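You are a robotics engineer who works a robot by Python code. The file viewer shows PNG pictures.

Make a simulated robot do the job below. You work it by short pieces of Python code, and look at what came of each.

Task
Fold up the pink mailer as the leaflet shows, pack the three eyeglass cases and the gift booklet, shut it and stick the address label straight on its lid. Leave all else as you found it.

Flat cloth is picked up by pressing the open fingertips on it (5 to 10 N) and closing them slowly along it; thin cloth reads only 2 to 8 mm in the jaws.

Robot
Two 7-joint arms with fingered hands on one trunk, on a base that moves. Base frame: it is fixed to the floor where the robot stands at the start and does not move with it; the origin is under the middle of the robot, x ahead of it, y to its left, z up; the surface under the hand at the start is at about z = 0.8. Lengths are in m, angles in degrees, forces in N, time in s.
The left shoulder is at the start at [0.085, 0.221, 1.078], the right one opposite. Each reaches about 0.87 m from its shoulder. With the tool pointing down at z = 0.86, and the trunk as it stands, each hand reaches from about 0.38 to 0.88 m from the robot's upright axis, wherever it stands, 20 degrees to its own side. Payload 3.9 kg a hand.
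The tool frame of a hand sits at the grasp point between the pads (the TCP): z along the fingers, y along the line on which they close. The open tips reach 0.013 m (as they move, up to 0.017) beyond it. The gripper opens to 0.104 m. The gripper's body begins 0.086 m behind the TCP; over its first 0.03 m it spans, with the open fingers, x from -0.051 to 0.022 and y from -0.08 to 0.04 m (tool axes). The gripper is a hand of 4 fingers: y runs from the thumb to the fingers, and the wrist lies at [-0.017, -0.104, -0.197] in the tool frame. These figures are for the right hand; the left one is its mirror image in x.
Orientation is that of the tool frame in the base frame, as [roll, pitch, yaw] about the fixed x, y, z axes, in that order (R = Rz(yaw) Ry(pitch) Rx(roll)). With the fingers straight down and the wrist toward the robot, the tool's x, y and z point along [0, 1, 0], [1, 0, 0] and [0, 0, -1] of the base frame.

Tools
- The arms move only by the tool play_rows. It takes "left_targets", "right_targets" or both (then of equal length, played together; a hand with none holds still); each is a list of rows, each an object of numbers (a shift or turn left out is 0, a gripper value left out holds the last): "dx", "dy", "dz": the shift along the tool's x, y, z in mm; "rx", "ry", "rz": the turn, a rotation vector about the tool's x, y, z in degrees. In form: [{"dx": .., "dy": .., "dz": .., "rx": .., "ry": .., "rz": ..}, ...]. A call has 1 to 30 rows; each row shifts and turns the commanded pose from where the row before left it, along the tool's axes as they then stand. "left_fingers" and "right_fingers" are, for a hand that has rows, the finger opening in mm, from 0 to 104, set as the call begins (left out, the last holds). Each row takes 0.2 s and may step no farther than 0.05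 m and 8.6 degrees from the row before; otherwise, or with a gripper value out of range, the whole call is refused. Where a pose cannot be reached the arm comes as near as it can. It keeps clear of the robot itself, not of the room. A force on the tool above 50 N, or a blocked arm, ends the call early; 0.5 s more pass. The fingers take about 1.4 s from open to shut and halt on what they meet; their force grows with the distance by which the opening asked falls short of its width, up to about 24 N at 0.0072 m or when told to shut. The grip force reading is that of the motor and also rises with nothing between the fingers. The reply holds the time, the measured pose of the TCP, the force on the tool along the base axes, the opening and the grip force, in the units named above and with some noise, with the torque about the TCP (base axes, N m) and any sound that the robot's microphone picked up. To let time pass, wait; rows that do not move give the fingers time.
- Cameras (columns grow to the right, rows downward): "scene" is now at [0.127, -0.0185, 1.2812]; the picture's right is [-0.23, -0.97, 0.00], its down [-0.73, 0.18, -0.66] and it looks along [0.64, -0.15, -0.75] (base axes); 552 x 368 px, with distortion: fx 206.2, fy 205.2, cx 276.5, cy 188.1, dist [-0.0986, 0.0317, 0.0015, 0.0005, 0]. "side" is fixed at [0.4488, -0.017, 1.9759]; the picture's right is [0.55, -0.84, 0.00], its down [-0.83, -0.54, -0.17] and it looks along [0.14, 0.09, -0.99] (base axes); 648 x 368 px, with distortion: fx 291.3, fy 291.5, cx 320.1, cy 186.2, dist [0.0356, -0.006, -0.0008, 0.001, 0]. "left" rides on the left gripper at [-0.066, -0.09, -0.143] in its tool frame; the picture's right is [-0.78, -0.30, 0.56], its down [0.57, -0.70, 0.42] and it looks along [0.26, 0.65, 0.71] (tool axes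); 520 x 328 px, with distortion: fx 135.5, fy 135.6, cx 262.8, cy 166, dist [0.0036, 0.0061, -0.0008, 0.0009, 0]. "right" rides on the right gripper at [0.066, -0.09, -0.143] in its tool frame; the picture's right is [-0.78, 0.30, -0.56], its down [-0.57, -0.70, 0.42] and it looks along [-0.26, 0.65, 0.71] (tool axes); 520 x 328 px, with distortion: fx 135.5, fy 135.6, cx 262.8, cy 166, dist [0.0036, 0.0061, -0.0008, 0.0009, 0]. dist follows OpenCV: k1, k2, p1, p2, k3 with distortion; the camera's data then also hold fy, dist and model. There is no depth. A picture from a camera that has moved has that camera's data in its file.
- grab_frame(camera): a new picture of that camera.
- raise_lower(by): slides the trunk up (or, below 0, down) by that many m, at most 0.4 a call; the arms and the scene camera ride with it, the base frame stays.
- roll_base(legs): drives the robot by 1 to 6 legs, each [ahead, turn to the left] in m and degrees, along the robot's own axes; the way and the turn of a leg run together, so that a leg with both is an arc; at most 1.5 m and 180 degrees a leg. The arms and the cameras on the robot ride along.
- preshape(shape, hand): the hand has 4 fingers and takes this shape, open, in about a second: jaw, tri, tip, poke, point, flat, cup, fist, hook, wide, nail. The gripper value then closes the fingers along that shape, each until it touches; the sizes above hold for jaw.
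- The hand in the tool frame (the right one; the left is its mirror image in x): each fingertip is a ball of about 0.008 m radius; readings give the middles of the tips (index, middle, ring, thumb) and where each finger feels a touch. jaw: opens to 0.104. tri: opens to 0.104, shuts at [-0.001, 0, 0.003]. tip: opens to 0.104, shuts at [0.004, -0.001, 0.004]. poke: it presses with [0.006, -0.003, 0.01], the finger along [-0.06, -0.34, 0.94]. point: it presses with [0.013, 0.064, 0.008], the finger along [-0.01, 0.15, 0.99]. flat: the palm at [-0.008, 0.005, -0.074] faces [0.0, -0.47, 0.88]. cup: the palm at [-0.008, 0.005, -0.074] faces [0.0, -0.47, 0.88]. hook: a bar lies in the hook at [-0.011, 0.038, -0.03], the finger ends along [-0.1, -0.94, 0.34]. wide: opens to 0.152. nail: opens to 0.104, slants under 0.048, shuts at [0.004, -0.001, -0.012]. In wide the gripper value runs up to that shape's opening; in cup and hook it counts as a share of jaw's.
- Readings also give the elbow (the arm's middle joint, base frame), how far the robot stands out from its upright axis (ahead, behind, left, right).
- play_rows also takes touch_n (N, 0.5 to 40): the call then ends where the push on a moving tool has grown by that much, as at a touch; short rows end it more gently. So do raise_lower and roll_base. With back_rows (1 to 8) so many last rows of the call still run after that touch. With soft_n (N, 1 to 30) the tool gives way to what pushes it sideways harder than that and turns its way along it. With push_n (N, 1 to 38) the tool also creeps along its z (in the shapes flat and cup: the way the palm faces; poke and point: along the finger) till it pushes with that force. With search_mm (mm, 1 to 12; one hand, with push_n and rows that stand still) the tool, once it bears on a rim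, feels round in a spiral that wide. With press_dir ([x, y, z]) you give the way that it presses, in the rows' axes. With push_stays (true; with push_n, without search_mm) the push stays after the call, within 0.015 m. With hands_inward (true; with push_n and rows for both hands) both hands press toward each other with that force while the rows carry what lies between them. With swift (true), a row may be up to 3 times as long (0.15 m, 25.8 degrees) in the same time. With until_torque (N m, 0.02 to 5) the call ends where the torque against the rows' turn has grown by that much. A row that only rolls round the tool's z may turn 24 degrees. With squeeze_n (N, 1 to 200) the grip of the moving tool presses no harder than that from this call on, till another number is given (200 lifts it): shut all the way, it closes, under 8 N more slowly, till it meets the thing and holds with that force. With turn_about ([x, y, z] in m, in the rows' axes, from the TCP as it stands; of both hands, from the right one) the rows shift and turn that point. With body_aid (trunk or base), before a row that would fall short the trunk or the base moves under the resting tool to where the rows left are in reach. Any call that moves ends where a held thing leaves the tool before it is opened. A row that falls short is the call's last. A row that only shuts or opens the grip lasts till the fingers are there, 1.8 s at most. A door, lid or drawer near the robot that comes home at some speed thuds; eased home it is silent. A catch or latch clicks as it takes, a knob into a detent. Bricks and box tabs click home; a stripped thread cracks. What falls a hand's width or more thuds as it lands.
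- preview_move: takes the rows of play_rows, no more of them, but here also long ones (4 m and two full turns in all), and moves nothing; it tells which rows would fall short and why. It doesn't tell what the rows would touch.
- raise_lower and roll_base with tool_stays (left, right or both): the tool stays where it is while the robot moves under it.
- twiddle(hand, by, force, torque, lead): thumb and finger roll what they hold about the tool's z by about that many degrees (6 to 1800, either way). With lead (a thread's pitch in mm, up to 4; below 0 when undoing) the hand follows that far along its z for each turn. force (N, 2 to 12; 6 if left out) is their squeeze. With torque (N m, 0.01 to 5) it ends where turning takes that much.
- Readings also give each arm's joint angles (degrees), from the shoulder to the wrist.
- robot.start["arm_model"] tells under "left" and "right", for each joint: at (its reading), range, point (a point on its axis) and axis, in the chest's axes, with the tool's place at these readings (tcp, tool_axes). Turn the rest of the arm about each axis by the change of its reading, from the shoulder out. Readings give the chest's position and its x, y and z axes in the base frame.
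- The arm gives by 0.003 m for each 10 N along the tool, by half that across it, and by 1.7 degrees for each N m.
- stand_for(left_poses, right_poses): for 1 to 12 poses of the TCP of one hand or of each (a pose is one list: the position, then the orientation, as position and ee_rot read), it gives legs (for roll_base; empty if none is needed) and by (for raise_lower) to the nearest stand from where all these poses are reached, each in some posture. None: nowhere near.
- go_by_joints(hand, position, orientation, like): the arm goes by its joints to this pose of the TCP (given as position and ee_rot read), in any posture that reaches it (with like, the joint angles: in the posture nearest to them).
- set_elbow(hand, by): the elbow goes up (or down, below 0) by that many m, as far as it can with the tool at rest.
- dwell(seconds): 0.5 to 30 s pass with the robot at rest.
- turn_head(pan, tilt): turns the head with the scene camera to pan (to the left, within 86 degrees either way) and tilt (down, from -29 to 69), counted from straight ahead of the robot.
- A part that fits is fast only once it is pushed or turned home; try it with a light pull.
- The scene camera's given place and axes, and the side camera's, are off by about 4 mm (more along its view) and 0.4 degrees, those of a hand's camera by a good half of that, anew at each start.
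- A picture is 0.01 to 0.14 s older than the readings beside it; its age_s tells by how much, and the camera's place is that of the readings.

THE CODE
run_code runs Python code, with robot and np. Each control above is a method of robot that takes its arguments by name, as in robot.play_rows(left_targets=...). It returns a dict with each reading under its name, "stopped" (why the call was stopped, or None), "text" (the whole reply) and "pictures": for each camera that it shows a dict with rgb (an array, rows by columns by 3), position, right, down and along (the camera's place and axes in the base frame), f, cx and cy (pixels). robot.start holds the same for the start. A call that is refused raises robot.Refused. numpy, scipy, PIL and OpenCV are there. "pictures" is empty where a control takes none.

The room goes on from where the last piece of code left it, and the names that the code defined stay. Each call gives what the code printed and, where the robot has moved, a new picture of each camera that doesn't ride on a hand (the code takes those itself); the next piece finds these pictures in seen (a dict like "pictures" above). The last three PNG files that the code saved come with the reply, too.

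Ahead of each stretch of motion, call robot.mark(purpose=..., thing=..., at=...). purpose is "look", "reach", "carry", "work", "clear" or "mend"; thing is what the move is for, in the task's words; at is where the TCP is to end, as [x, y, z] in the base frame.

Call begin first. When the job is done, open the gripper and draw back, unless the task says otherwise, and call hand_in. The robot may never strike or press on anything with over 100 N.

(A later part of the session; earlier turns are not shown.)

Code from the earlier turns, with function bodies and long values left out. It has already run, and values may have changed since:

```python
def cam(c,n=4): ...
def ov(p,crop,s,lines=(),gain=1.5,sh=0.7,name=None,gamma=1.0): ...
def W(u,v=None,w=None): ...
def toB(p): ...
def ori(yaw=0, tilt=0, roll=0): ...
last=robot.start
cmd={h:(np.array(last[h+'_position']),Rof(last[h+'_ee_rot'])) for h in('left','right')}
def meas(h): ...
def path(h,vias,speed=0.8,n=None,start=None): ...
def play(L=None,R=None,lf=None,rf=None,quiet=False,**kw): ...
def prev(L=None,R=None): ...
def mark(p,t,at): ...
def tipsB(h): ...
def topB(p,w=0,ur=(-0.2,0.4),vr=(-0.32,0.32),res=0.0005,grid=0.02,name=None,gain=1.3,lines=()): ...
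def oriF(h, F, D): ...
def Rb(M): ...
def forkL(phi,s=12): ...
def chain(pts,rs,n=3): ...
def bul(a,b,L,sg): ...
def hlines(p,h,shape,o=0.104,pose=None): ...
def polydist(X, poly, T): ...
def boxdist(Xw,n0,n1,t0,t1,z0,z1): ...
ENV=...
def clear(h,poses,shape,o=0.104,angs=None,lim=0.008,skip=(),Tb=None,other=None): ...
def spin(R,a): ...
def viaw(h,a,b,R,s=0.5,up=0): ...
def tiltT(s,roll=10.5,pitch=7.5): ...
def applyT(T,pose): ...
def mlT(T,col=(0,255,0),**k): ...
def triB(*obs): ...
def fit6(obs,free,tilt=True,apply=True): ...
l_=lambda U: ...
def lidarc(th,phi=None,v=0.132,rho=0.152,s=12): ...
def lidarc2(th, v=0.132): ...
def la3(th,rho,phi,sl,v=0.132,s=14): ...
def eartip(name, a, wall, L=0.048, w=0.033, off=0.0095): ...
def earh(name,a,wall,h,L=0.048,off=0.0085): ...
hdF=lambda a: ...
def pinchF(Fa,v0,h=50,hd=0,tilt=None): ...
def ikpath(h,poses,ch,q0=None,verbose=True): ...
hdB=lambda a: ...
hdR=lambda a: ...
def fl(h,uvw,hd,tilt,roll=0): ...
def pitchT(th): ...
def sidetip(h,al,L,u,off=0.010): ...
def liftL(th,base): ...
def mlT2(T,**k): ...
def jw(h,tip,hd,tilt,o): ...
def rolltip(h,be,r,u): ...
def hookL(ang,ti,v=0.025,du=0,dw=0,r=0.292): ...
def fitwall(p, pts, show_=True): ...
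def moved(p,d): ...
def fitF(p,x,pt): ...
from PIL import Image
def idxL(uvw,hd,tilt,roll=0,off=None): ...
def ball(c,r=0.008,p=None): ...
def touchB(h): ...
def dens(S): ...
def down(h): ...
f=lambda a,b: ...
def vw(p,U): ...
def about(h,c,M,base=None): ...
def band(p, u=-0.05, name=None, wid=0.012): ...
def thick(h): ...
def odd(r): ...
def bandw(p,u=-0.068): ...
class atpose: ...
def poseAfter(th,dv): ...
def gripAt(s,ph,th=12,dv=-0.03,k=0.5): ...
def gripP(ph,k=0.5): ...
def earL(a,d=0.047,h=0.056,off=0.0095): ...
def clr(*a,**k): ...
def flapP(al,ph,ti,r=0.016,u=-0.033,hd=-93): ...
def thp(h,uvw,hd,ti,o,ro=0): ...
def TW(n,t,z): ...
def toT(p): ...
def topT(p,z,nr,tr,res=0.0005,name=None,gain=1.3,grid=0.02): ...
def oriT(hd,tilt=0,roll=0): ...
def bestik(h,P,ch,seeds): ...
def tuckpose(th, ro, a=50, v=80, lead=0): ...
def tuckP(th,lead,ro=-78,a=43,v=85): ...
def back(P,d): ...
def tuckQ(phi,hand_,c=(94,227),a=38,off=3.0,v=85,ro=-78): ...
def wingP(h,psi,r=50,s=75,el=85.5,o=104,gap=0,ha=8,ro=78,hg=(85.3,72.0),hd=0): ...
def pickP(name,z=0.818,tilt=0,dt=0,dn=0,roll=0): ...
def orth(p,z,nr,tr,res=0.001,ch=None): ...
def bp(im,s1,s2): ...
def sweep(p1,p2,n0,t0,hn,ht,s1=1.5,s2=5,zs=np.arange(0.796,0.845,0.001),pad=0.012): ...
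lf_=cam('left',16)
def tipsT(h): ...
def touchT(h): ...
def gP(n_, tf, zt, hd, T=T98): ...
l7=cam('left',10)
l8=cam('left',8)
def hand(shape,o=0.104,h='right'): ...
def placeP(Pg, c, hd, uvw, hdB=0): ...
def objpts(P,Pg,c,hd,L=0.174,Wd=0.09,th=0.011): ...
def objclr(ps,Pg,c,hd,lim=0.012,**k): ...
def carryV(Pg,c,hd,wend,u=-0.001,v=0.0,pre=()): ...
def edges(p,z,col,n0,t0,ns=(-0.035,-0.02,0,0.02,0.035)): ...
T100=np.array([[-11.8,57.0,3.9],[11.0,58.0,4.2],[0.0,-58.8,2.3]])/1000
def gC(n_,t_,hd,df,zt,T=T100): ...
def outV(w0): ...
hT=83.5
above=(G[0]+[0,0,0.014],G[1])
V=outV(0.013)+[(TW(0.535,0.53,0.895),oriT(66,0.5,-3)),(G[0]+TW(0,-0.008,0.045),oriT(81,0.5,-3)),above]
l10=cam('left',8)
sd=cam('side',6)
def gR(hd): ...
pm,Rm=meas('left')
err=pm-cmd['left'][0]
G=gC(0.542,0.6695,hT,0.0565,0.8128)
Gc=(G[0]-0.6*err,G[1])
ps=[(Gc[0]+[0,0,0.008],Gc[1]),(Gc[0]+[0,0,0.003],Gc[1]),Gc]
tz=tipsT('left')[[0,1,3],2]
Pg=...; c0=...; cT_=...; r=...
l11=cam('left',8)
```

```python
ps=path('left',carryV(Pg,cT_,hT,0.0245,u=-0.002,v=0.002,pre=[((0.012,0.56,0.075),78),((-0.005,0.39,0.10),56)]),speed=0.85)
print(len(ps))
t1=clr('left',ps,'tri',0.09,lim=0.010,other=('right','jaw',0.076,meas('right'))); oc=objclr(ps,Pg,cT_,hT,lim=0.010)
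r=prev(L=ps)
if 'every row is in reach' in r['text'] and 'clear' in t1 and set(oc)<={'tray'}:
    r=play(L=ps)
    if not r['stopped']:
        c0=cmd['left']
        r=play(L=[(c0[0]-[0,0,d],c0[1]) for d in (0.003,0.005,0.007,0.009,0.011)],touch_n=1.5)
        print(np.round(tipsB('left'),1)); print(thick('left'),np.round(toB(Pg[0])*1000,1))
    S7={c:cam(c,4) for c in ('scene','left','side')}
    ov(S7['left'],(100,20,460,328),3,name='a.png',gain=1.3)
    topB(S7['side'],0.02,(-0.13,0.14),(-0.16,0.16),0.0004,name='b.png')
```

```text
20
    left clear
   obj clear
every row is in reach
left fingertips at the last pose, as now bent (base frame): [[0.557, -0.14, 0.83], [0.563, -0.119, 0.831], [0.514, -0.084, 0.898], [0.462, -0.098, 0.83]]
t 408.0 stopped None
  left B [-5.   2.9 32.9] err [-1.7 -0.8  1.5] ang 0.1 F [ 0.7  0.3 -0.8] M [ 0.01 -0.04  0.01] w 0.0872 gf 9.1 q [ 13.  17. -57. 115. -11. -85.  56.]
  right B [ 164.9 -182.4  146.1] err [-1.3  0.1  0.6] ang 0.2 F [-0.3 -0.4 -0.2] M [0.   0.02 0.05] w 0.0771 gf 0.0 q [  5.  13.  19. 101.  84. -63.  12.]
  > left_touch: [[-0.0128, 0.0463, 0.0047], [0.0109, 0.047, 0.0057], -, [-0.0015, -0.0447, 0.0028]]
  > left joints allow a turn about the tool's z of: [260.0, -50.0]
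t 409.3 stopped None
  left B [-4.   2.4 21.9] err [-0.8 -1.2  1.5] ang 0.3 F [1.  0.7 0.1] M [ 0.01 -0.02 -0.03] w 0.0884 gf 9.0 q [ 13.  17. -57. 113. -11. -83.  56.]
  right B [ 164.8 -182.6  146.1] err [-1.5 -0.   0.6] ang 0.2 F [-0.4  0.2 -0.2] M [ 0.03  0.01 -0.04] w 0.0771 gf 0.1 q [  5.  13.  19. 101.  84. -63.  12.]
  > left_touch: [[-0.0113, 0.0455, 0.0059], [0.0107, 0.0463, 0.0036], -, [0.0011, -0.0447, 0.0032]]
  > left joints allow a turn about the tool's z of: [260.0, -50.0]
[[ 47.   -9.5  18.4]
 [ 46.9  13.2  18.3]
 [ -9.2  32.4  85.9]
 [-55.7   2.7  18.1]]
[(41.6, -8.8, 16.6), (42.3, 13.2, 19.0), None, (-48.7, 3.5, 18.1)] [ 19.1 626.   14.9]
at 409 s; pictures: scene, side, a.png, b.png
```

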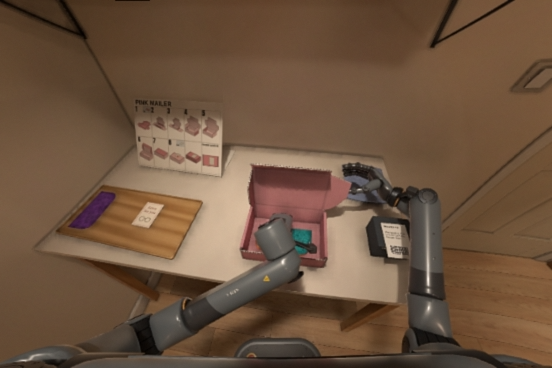

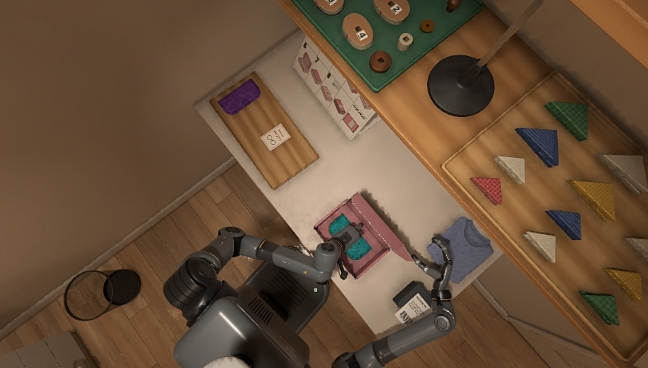

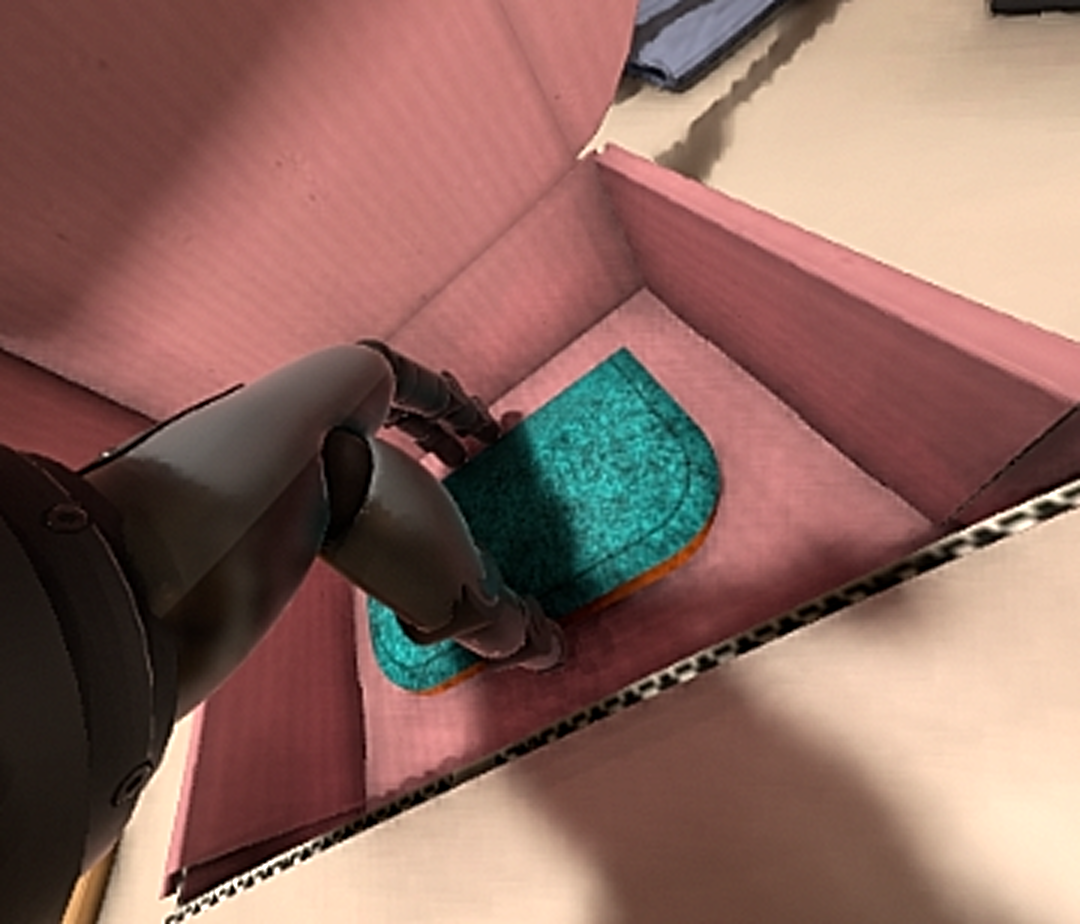

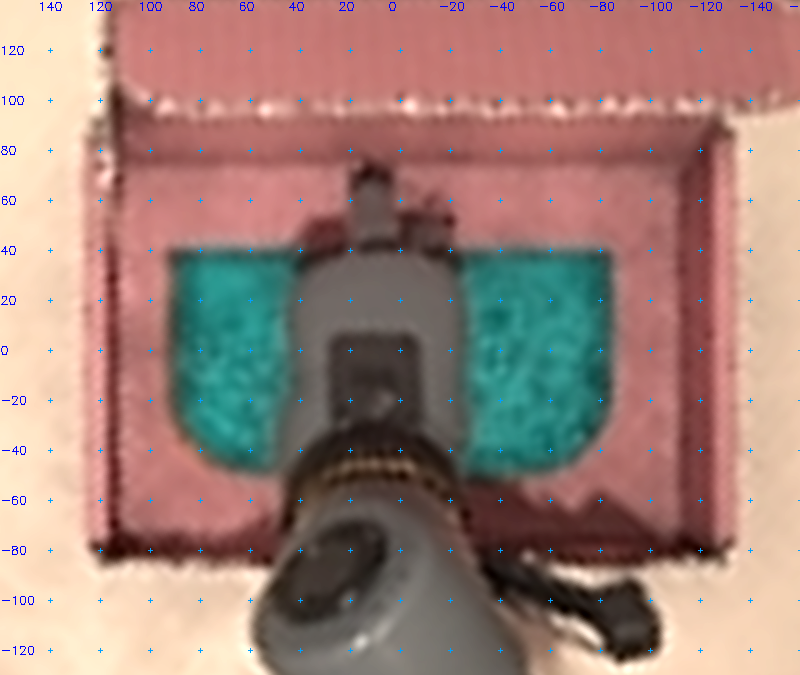

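```python
sd=cam('side',16)
a=topT(l11,0.812,(0.50,0.68),(0.76,0.90),0.0003,gain=1.6,grid=0.01)
b=topT(l10,0.812,(0.50,0.68),(0.76,0.90),0.0003,gain=1.6,grid=0.01)
c=topT(sd,0.812,(0.50,0.68),(0.76,0.90),0.0003,gain=1.6,grid=0.01)
Image.fromarray(np.hstack([a,b,c])).save('a.png')
topT(sd,0.812,(0.42,0.68),(0.70,0.90),0.0003,gain=1.6,grid=0.01,name='b.png')
ov(l11,(230,85,320,160),12,name='c.png',gain=1.4)
```

```text
at 409 s; pictures: a.png, b.png, c.png
```

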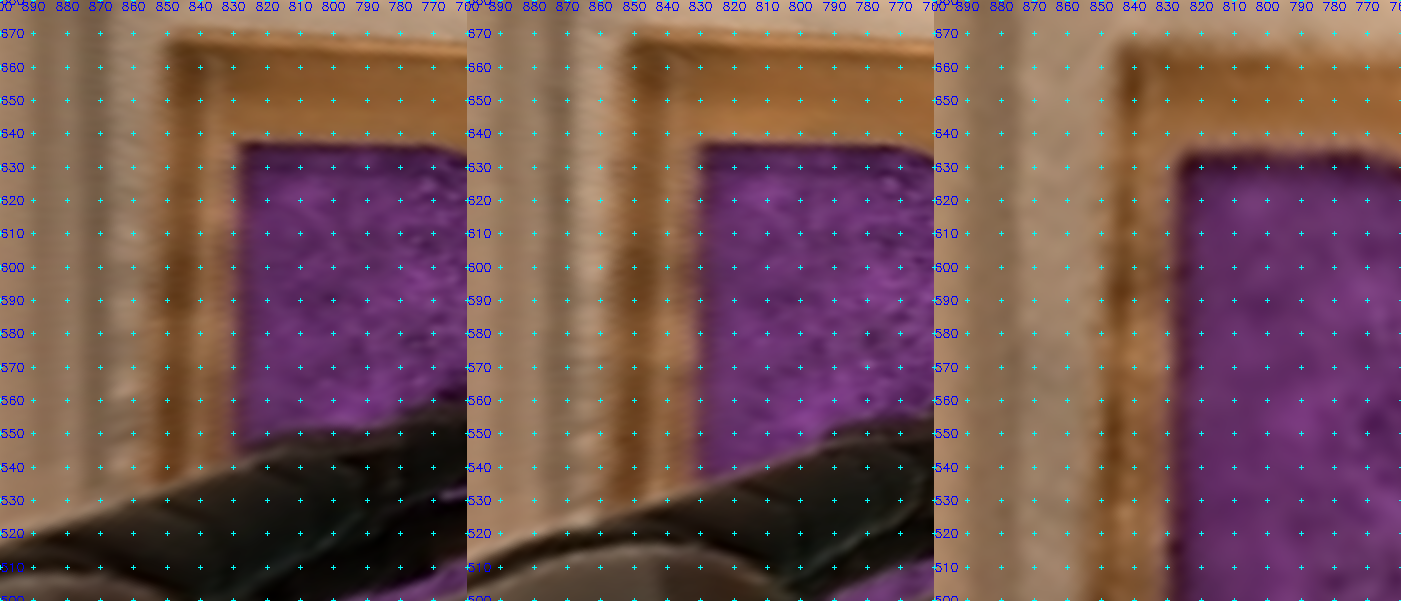

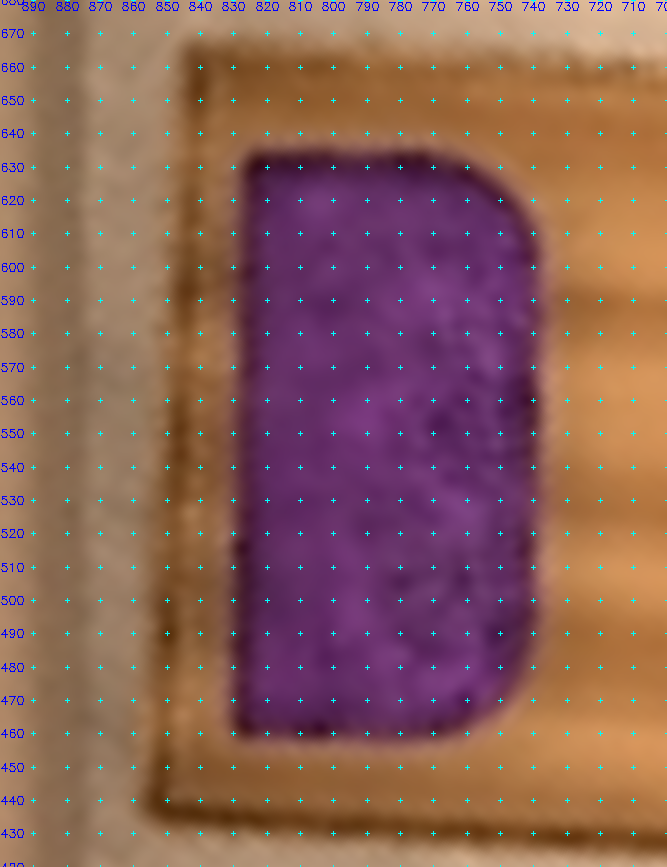

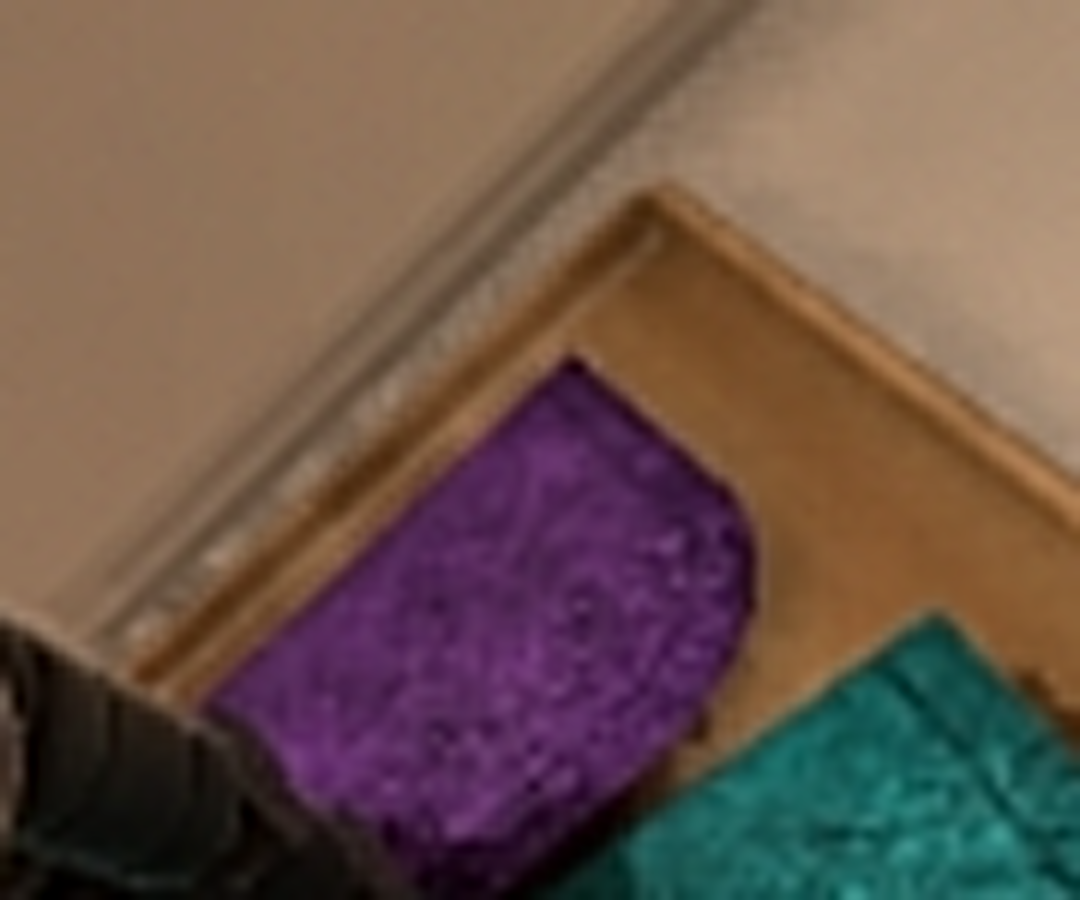

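```python
ENV['wall']=(0.0,1.1,0.885,0.95,0.0,2.0)
hP=88.5
G=gP(0.548,0.838,0.8135,hP,T100); print(np.round(toT(G[0]+T100@G[1].T)*1000,1))
above=(G[0]+[0,0,0.018],G[1])
V=outV(0.022)+[(TW(0.535,0.55,0.90),oriT(64,0.6,0)),(G[0]+TW(0,-0.015,0.05),oriT(85,0.6,0.5)),above]
c0=cmd['left']
ps=[(c0[0]+[0,0,-0.001],c0[1]),(c0[0]+[0,0,0.001],c0[1])]
ps+=path('left',V,start=ps[-1],speed=0.9)
print(len(ps))
t1=clr('left',ps[2:-3],'tri',0.1,lim=0.008,skip=('base',)); clr('left',ps[-3:],'tri',0.1,lim=0.04); r=prev(L=ps)
if 'every row is in reach' in r['text'] and 'clear' in t1:
    mark('clear','teal eyeglass case',ps[1][0])
    r=play(L=ps[:2],lf=100,squeeze_n=200,quiet=True); print(r['stopped'],odd(r))
    mark('reach','purple eyeglass case',G[0])
    r=play(L=ps[2:]); print(np.round(tipsT('left'),1))
    l12=cam('left',8); sd=cam('side',6)
    print(edges(l12,0.812,'purple',0.548,0.785,ns=(0,0.02,0.035,0.05)))
    topT(l12,0.812,(0.44,0.68),(0.68,0.90),0.00025,name='a.png',gain=1.8,grid=0.01)
    topB(sd,0.02,(-0.13,0.14),(-0.16,0.16),0.0004,name='b.png')
```

```text
[[559.4 837.2 813.5]
 [536.6 838.8 813.5]
 [544.6 721.7 814. ]]
24
    left clear
    left ('index', 'tray') [(0, 28), (1, 8), (2, -6)]
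    left ('middle', 'tray') [(0, 28), (1, 8), (2, -6)]
    left ('thumb', 'tray') [(0, 29), (1, 8), (2, -6)]
    left ('index', 'table') [(1, 37), (2, 23)]
    left ('middle', 'table') [(1, 38), (2, 24)]
    left ('middle', 'wall') [(1, 37), (2, 32)]
    left ('thumb', 'table') [(1, 38), (2, 24)]
    left ('index', 'wall') [(2, 39)]
    left ('ring', 'tray') [(2, 27)]
every row is in reach
left fingertips at the last pose, as now bent (base frame): [[0.783, 0.623, 0.83], [0.762, 0.63, 0.83], [0.726, 0.584, 0.897], [0.738, 0.53, 0.83]]
None []
t 415.0 stopped None
  left B [ 24.2 735.9  30.9] err [-0.8 -2.  -1.1] ang 0.4 F [ 0.2 -0.  -0.4] M [ 0.03 -0.   -0.03] w 0.0954 gf 0.0 q [ 37.  43.  -2.  35.   4. -65.  67.]
  right B [ 165.  -182.4  146. ] err [-1.2  0.2  0.5] ang 0.2 F [ 0.3 -0.1  0.1] M [-0.04 -0.03  0.01] w 0.0771 gf 0.1 q [  5.  13.  19. 101.  84. -63.  12.]
  > left joints allow a turn about the tool's z of: [70.0, -10.0]
[[558.8 833.4 830. ]
 [535.2 836.  831. ]
 [515.6 772.2 888.1]
 [543.6 720.3 831.3]]
([(548, 830.8, 741.3), (568, 830.2, 739.8), (583, 830.2, 739.8), (598, 830.2, 739.3)], (523.2, 638.2))
at 415 s; pictures: scene, side, a.png, b.png
```

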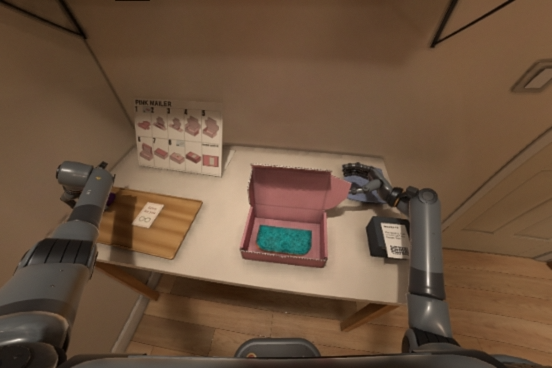

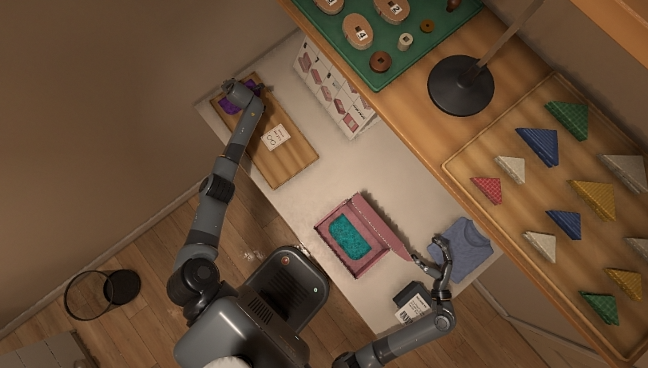

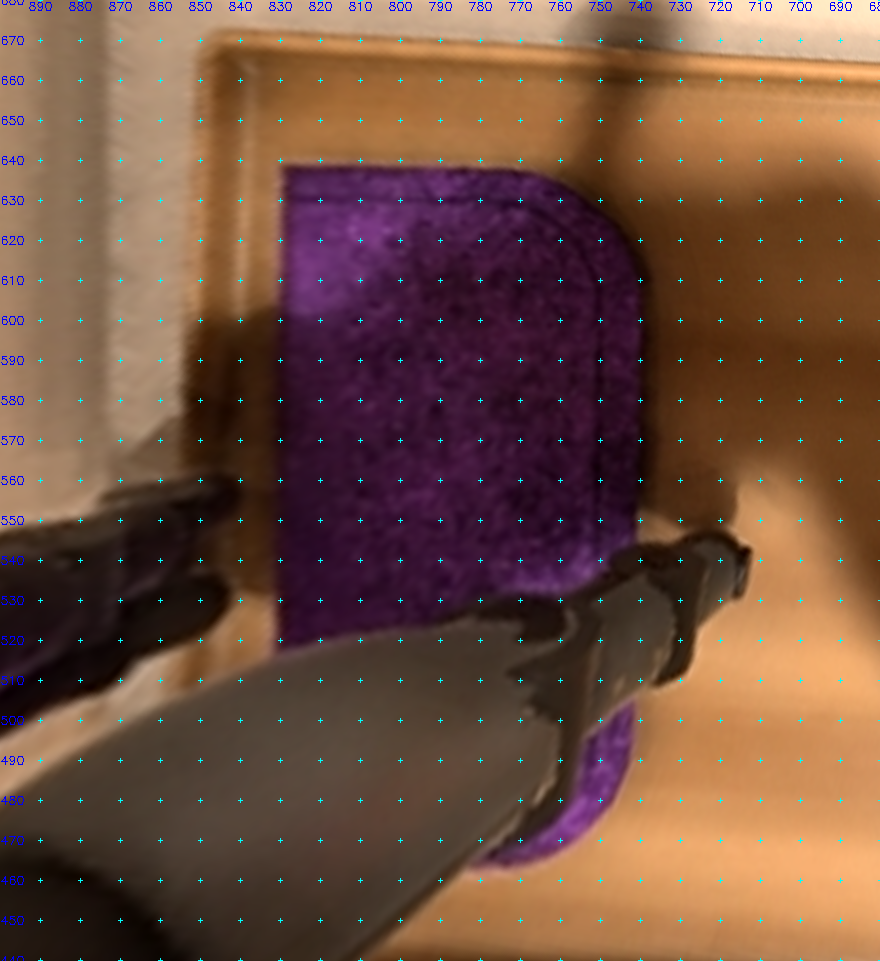

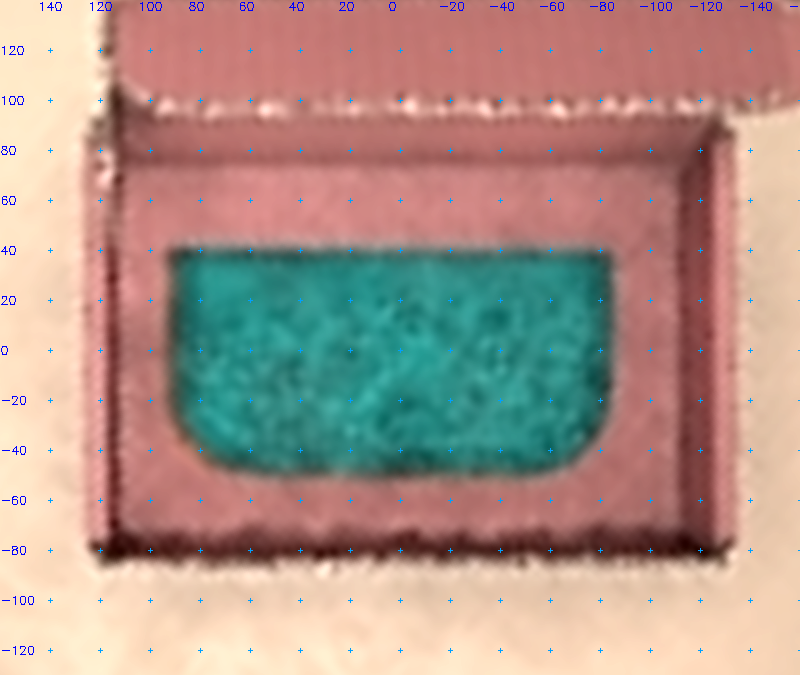

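```python
pm,Rm=meas('left'); tm=tipsT('left'); c0=cmd['left']
d=np.array([551-tm[:2,0].mean(),838.8-tm[:2,1].mean(),813.3-tm[[0,1,3],2].mean()])/1000; print(d)
Gc=(c0[0]+TW(*d),c0[1])
ps=[(Gc[0]+[0,0,z],Gc[1]) for z in (0.013,0.008,0.003,0)]
r=play(L=ps,touch_n=2.5); print(np.round(tipsT('left'),1),touchT('left'))
tz=tipsT('left')[[0,1,3],2]
if tz.max()<816:
    r=play(L=[cmd['left']]*5,lf=60,squeeze_n=9); print(np.round(tipsT('left'),1),touchT('left'))
    tt=touchT('left')
    if tt and tt[0] and tt[1] and tt[3] and last['left_grip_width']>0.08:
        Pg=meas('left'); mid_=(np.array(tt[0])+np.array(tt[1]))/4+np.array(tt[3])/2
        cP=TW(0.550,mid_[1]/1000,0.811); hP=88.9
        mark('carry','purple eyeglass case',placeP(Pg,cP,hP,(-0.003,0.002,0.022))[0])
        c0=cmd['left']
        r=play(L=[(c0[0]+TW(0,-0.15*d_,d_),c0[1]) for d_ in (0.005,0.014,0.028)]); print(touchT('left'))
l13=cam('left',8)
ov(l13,(200,80,420,300),5,name='b.png',gain=1.5,gamma=0.8)
```

```text
[ 0.004   0.0041 -0.0175]
t 416.2 stopped None
  left B [ 30.  740.5  13.1] err [ 1.  -1.5 -1.4] ang 0.3 F [ 0.4 -0.2  2.5] M [ 0.11  0.04 -0.01] w 0.0955 gf 0.0 q [ 43.  42.  -7.  22.   5. -57.  68.]
  right B [ 164.6 -182.8  146.2] err [-1.6 -0.3  0.7] ang 0.2 F [-0.7  0.7 -0.4] M [-0.03  0.02 -0.07] w 0.0771 gf 0.0 q [  5.  13.  19. 101.  84. -63.  12.]
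  > left_touch: [-, [0.0078, 0.0599, 0.0134], -, -]
  > left joints allow a turn about the tool's z of: [60.0, 0.0]
[[564.6 839.  812.9]
 [541.2 841.5 812.5]
 [521.4 776.7 870.3]
 [549.4 725.  813.3]] [None, [544.5, 843.3, 803.3], None, None]
t 417.9 stopped None
  left B [ 29.7 740.3  13.1] err [ 0.7 -1.7 -1.4] ang 0.3 F [ 0.5 -1.2  2.9] M [0.11 0.04 0.03] w 0.0866 gf 9.4 q [ 43.  42.  -7.  22.   5. -57.  68.]
  right B [ 164.6 -182.9  146.2] err [-1.7 -0.4  0.7] ang 0.1 F [-0.  -0.2  0.8] M [ 0.03  0.02 -0.01] w 0.0771 gf 0.0 q [  5.  13.  19. 101.  84. -63.  12.]
  > left_mean force: [-0.13, -0.26, 2.65]
  > left_touch: [[-0.0113, 0.0471, 0.0033], [0.01, 0.0491, 0.0068], -, [0.0, -0.045, 0.0033]]
  > right_mean force: [-0.18, -0.04, 0.1]
  > left joints allow a turn about the tool's z of: [60.0, 0.0]
[[563.7 834.8 812.7]
 [540.1 835.8 813.1]
 [522.  777.1 877.9]
 [548.8 731.9 813. ]] [[563.2, 829.8, 813.1], [541.9, 832.3, 809.9], None, [549.8, 738.0, 812.4]]
t 419.0 stopped None
  left B [ 29.2 736.6  39.8] err [ 0.2 -1.2 -2.7] ang 0.3 F [-0.6  0.6 -0.6] M [-0.02 -0.02  0.02] w 0.0872 gf 8.7 q [ 38.  43.  -2.  35.   4. -65.  67.]
  right B [ 165.  -182.3  146.1] err [-1.2  0.2  0.6] ang 0.2 F [-0.8 -0.1 -0.3] M [-0.03 -0.01 -0.02] w 0.0771 gf 0.1 q [  5.  13.  19. 101.  84. -63.  12.]
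  > left_touch: [[-0.0114, 0.0469, 0.0031], [0.0108, 0.0472, 0.0038], -, [0.0016, -0.0442, 0.0026]]
  > left joints allow a turn about the tool's z of: [70.0, -10.0]
[[562.7, 825.9, 839.9], [540.5, 826.7, 839.4], None, [547.7, 735.1, 839.9]]
at 419 s; pictures: scene, side, b.png
```

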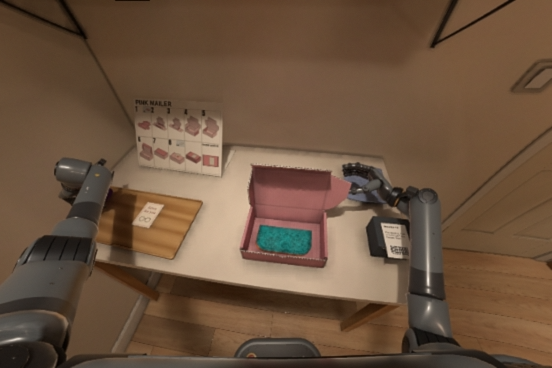

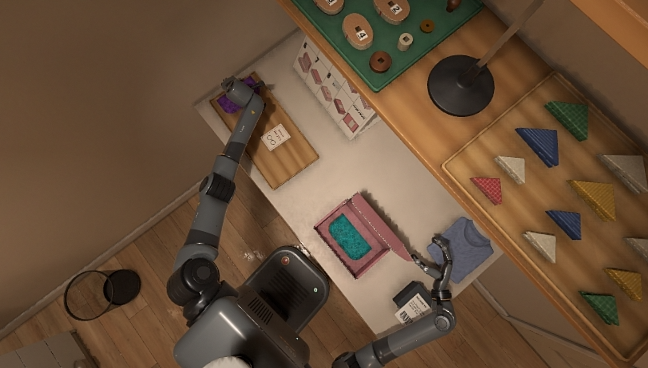

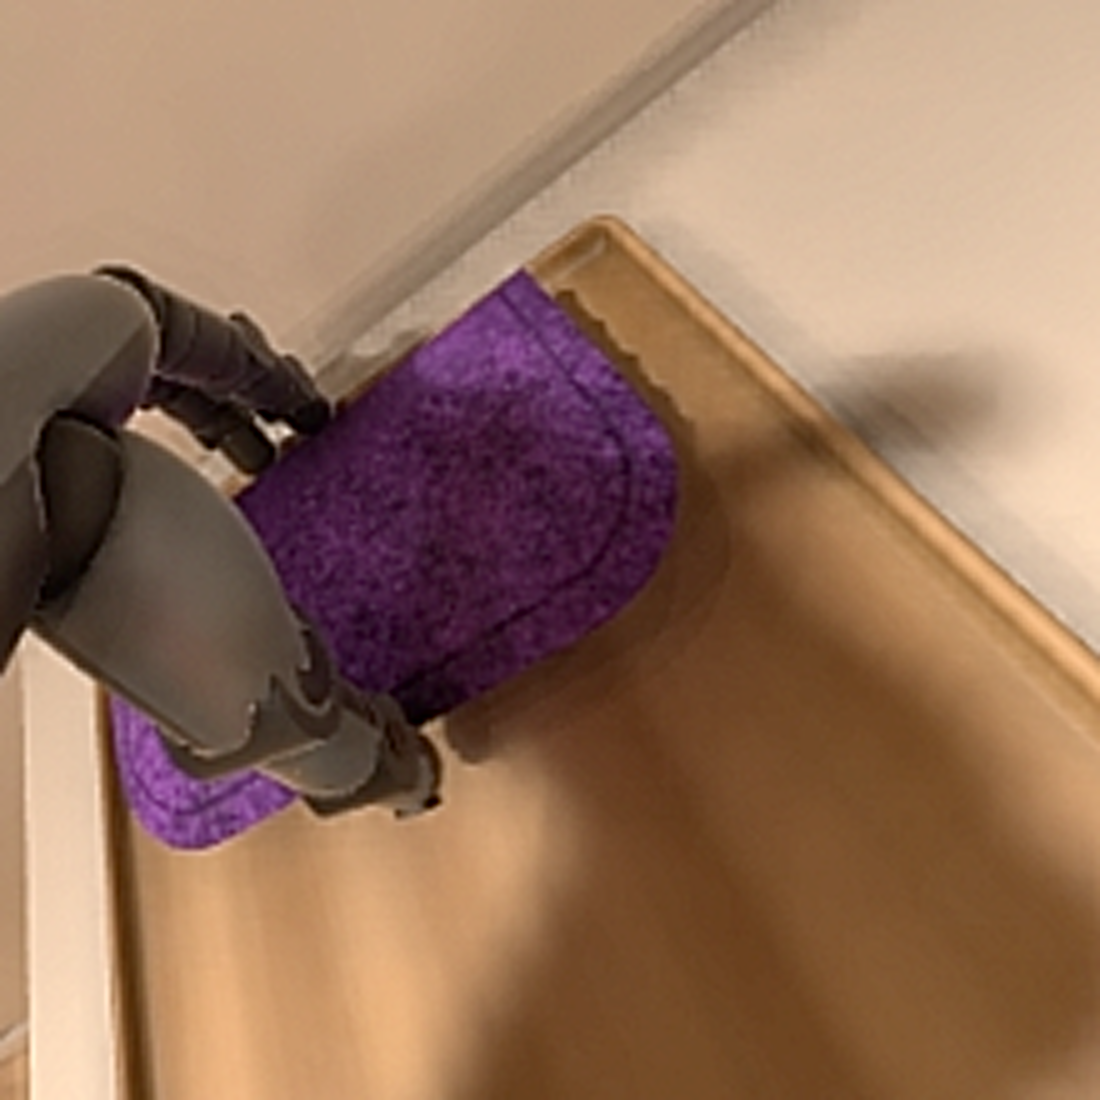

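```python
ps=path('left',carryV(Pg,cP,hP,0.0285,u=-0.002,v=0.002,pre=[((0.022,0.66,0.072),83),((0.0,0.42,0.10),58)]),speed=0.85)
print(len(ps))
t1=clr('left',ps,'tri',0.09,lim=0.010,other=('right','jaw',0.076,meas('right'))); oc=objclr(ps,Pg,cP,hP,lim=0.010)
r=prev(L=ps)
if 'every row is in reach' in r['text'] and ('clear' in t1 or all('tray' in l for l in t1.strip().split('\n'))) and set(oc)<={'tray'}:
    r=play(L=ps)
    if not r['stopped']:
        c0=cmd['left']
        r=play(L=[(c0[0]-[0,0,d],c0[1]) for d in (0.003,0.006,0.008,0.010,0.012)],touch_n=1.5)
        print(np.round(tipsB('left'),1)); print(thick('left'),np.round(toB(Pg[0])*1000,1))
    S7={c:cam(c,4) for c in ('scene','left','side')}
    ov(S7['left'],(100,20,460,328),3,name='a.png',gain=1.3)
    topB(S7['side'],0.025,(-0.13,0.14),(-0.16,0.16),0.0004,name='b.png')
```

```text
23
    left clear
   obj clear
every row is in reach
left fingertips at the last pose, as now bent (base frame): [[0.556, -0.144, 0.833], [0.563, -0.122, 0.833], [0.514, -0.087, 0.901], [0.462, -0.101, 0.833]]
t 424.0 stopped None
  left B [-1.9 -0.  33.4] err [ 1.7 -1.2 -0.2] ang 0.3 F [ 0.2 -0.4 -0.2] M [ 0.02  0.02 -0.03] w 0.086 gf 9.1 q [ 14.  17. -57. 114. -10. -86.  56.]
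  right B [ 164.9 -182.5  146.1] err [-1.3  0.   0.6] ang 0.2 F [ 0.4 -0.7 -0.1] M [0.03 0.02 0.02] w 0.0771 gf 0.0 q [  5.  13.  19. 101.  84. -63.  12.]
  > left_touch: [[-0.0117, 0.0463, 0.0028], [0.0107, 0.0466, 0.0041], -, [0.0003, -0.0446, 0.0016]]
  > left joints allow a turn about the tool's z of: [260.0, -50.0]
t 425.4 stopped stopped in row 5 (left hand): the force on the tool changed by as much as was asked; the commanded pose now lies on the row's line, as far along as the tool got
  left B [-2.4  0.  27.9] err [ 1.1 -1.1  6.3] ang 0.3 F [-0.4 -0.   0.9] M [0.03 0.03 0.01] w 0.0857 gf 9.3 q [ 14.  17. -57. 113. -11. -85.  56.]
  right B [ 164.8 -182.6  146.1] err [-1.5 -0.   0.6] ang 0.2 F [-0.5  0.4 -0.4] M [-0.02 -0.01 -0.01] w 0.0771 gf 0.2 q [  5.  13.  19. 101.  84. -63.  12.]
  > left_touch: [[-0.012, 0.0453, 0.0028], [0.0111, 0.0455, 0.0039], -, [0.0014, -0.045, 0.0023]]
  > left joints allow a turn about the tool's z of: [260.0, -50.0]
  > stopped in row 5 (left hand): the force on the tool changed by as much as was asked; the commanded pose now lies on the row's line, as far along as the tool got
[[ 49.7 -11.8  24.4]
 [ 50.2  11.8  24.7]
 [ -6.3  29.6  92.5]
 [-53.5   0.9  24.9]]
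[(42.9, -12.0, 25.2), (43.1, 11.1, 24.3), None, (-47.4, 1.4, 25.4)] [ 29.7 740.3  13.1]
at 425 s; pictures: scene, side, a.png, b.png
```

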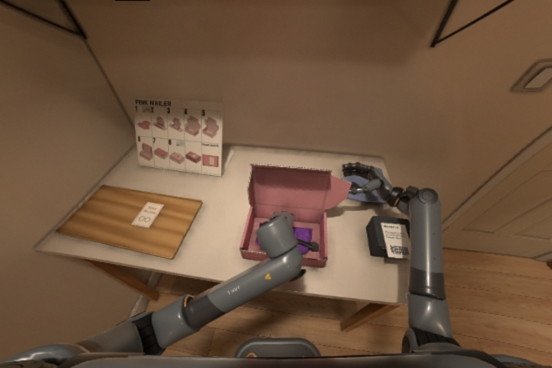

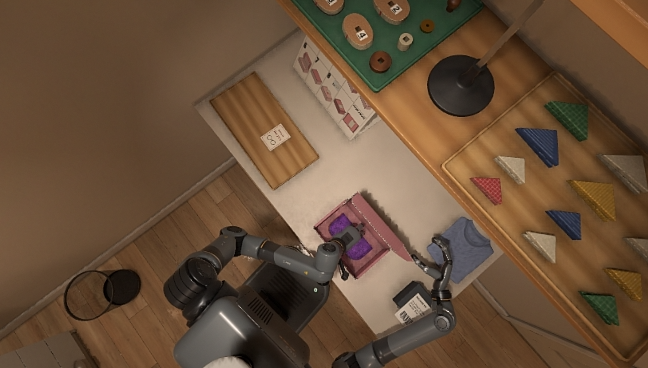

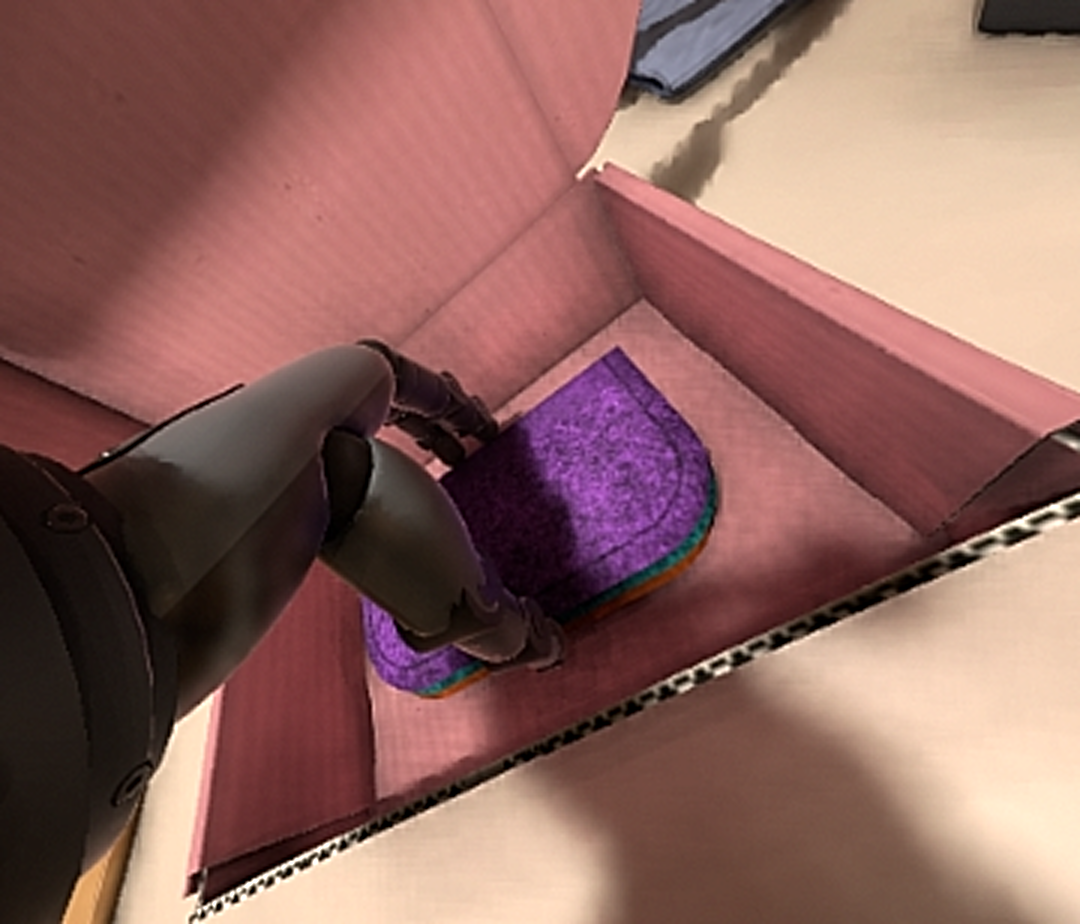

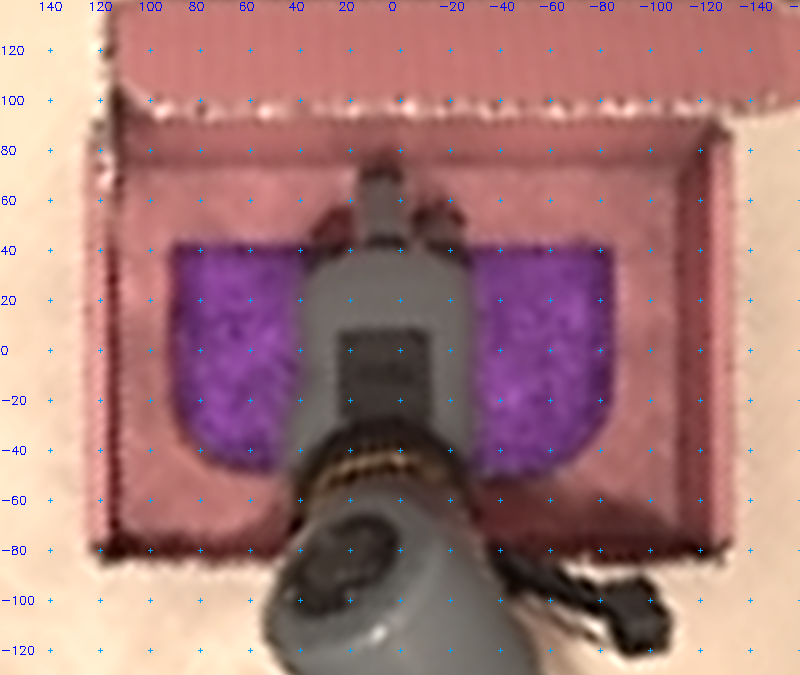

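```python
zs=np.arange(0.800,0.822,0.0005)
for nm,(n0,t0,hn,ht) in {'far':(0.595,0.555,0.016,0.028),'text':(0.578,0.555,0.012,0.025)}.items():
    print(nm,[ (k,sweep(a_,b_,n0,t0,hn,ht,1.2,4,zs)) for k,a_,b_ in (('11-7',l11,l7),('11-8',l11,l8),('10-7',l10,l7),('11-6',l11,lf_),('10-6',l10,lf_),('12-7',l12,l7),('13-8',l13,l8))])
sd=cam('side',16)
a=topT(l11,0.811,(0.48,0.63),(0.49,0.62),0.0003,gain=1.4,grid=0.01)
b=topT(l8,0.811,(0.48,0.63),(0.49,0.62),0.0003,gain=1.0,grid=0.01)
c=topT(sd,0.811,(0.48,0.63),(0.49,0.62),0.0003,gain=1.1,grid=0.01)
Image.fromarray(np.hstack([a,b,c])).save('a.png')
ov(l8,(235,115,295,180),14,name='b.png',gain=1.0)
ov(l13,(300,180,520,328),5,name='c.png',gain=1.3)
```

```text
numpy/lib/_function_base_impl.py:3065: RuntimeWarning: invalid value encountered in divide
  c /= stddev[:, None]
numpy/lib/_function_base_impl.py:3066: RuntimeWarning: invalid value encountered in divide
  c /= stddev[None, :]
far [('11-7', (0.8, np.float64(0.65))), ('11-8', (0.802, np.float64(0.49))), ('10-7', (0.8, np.float64(0.51))), ('11-6', (0.809, np.float64(0.31))), ('10-6', (0.811, np.float64(0.32))), ('12-7', (0.8, np.float64(nan))), ('13-8', (0.8, np.float64(nan)))]
text [('11-7', (0.803, np.float64(0.52))), ('11-8', (0.8, np.float64(0.7))), ('10-7', (0.803, np.float64(0.54))), ('11-6', (0.812, np.float64(0.31))), ('10-6', (0.812, np.float64(0.3))), ('12-7', (0.8, np.float64(nan))), ('13-8', (0.8, np.float64(nan)))]
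at 425 s; pictures: a.png, b.png, c.png
```

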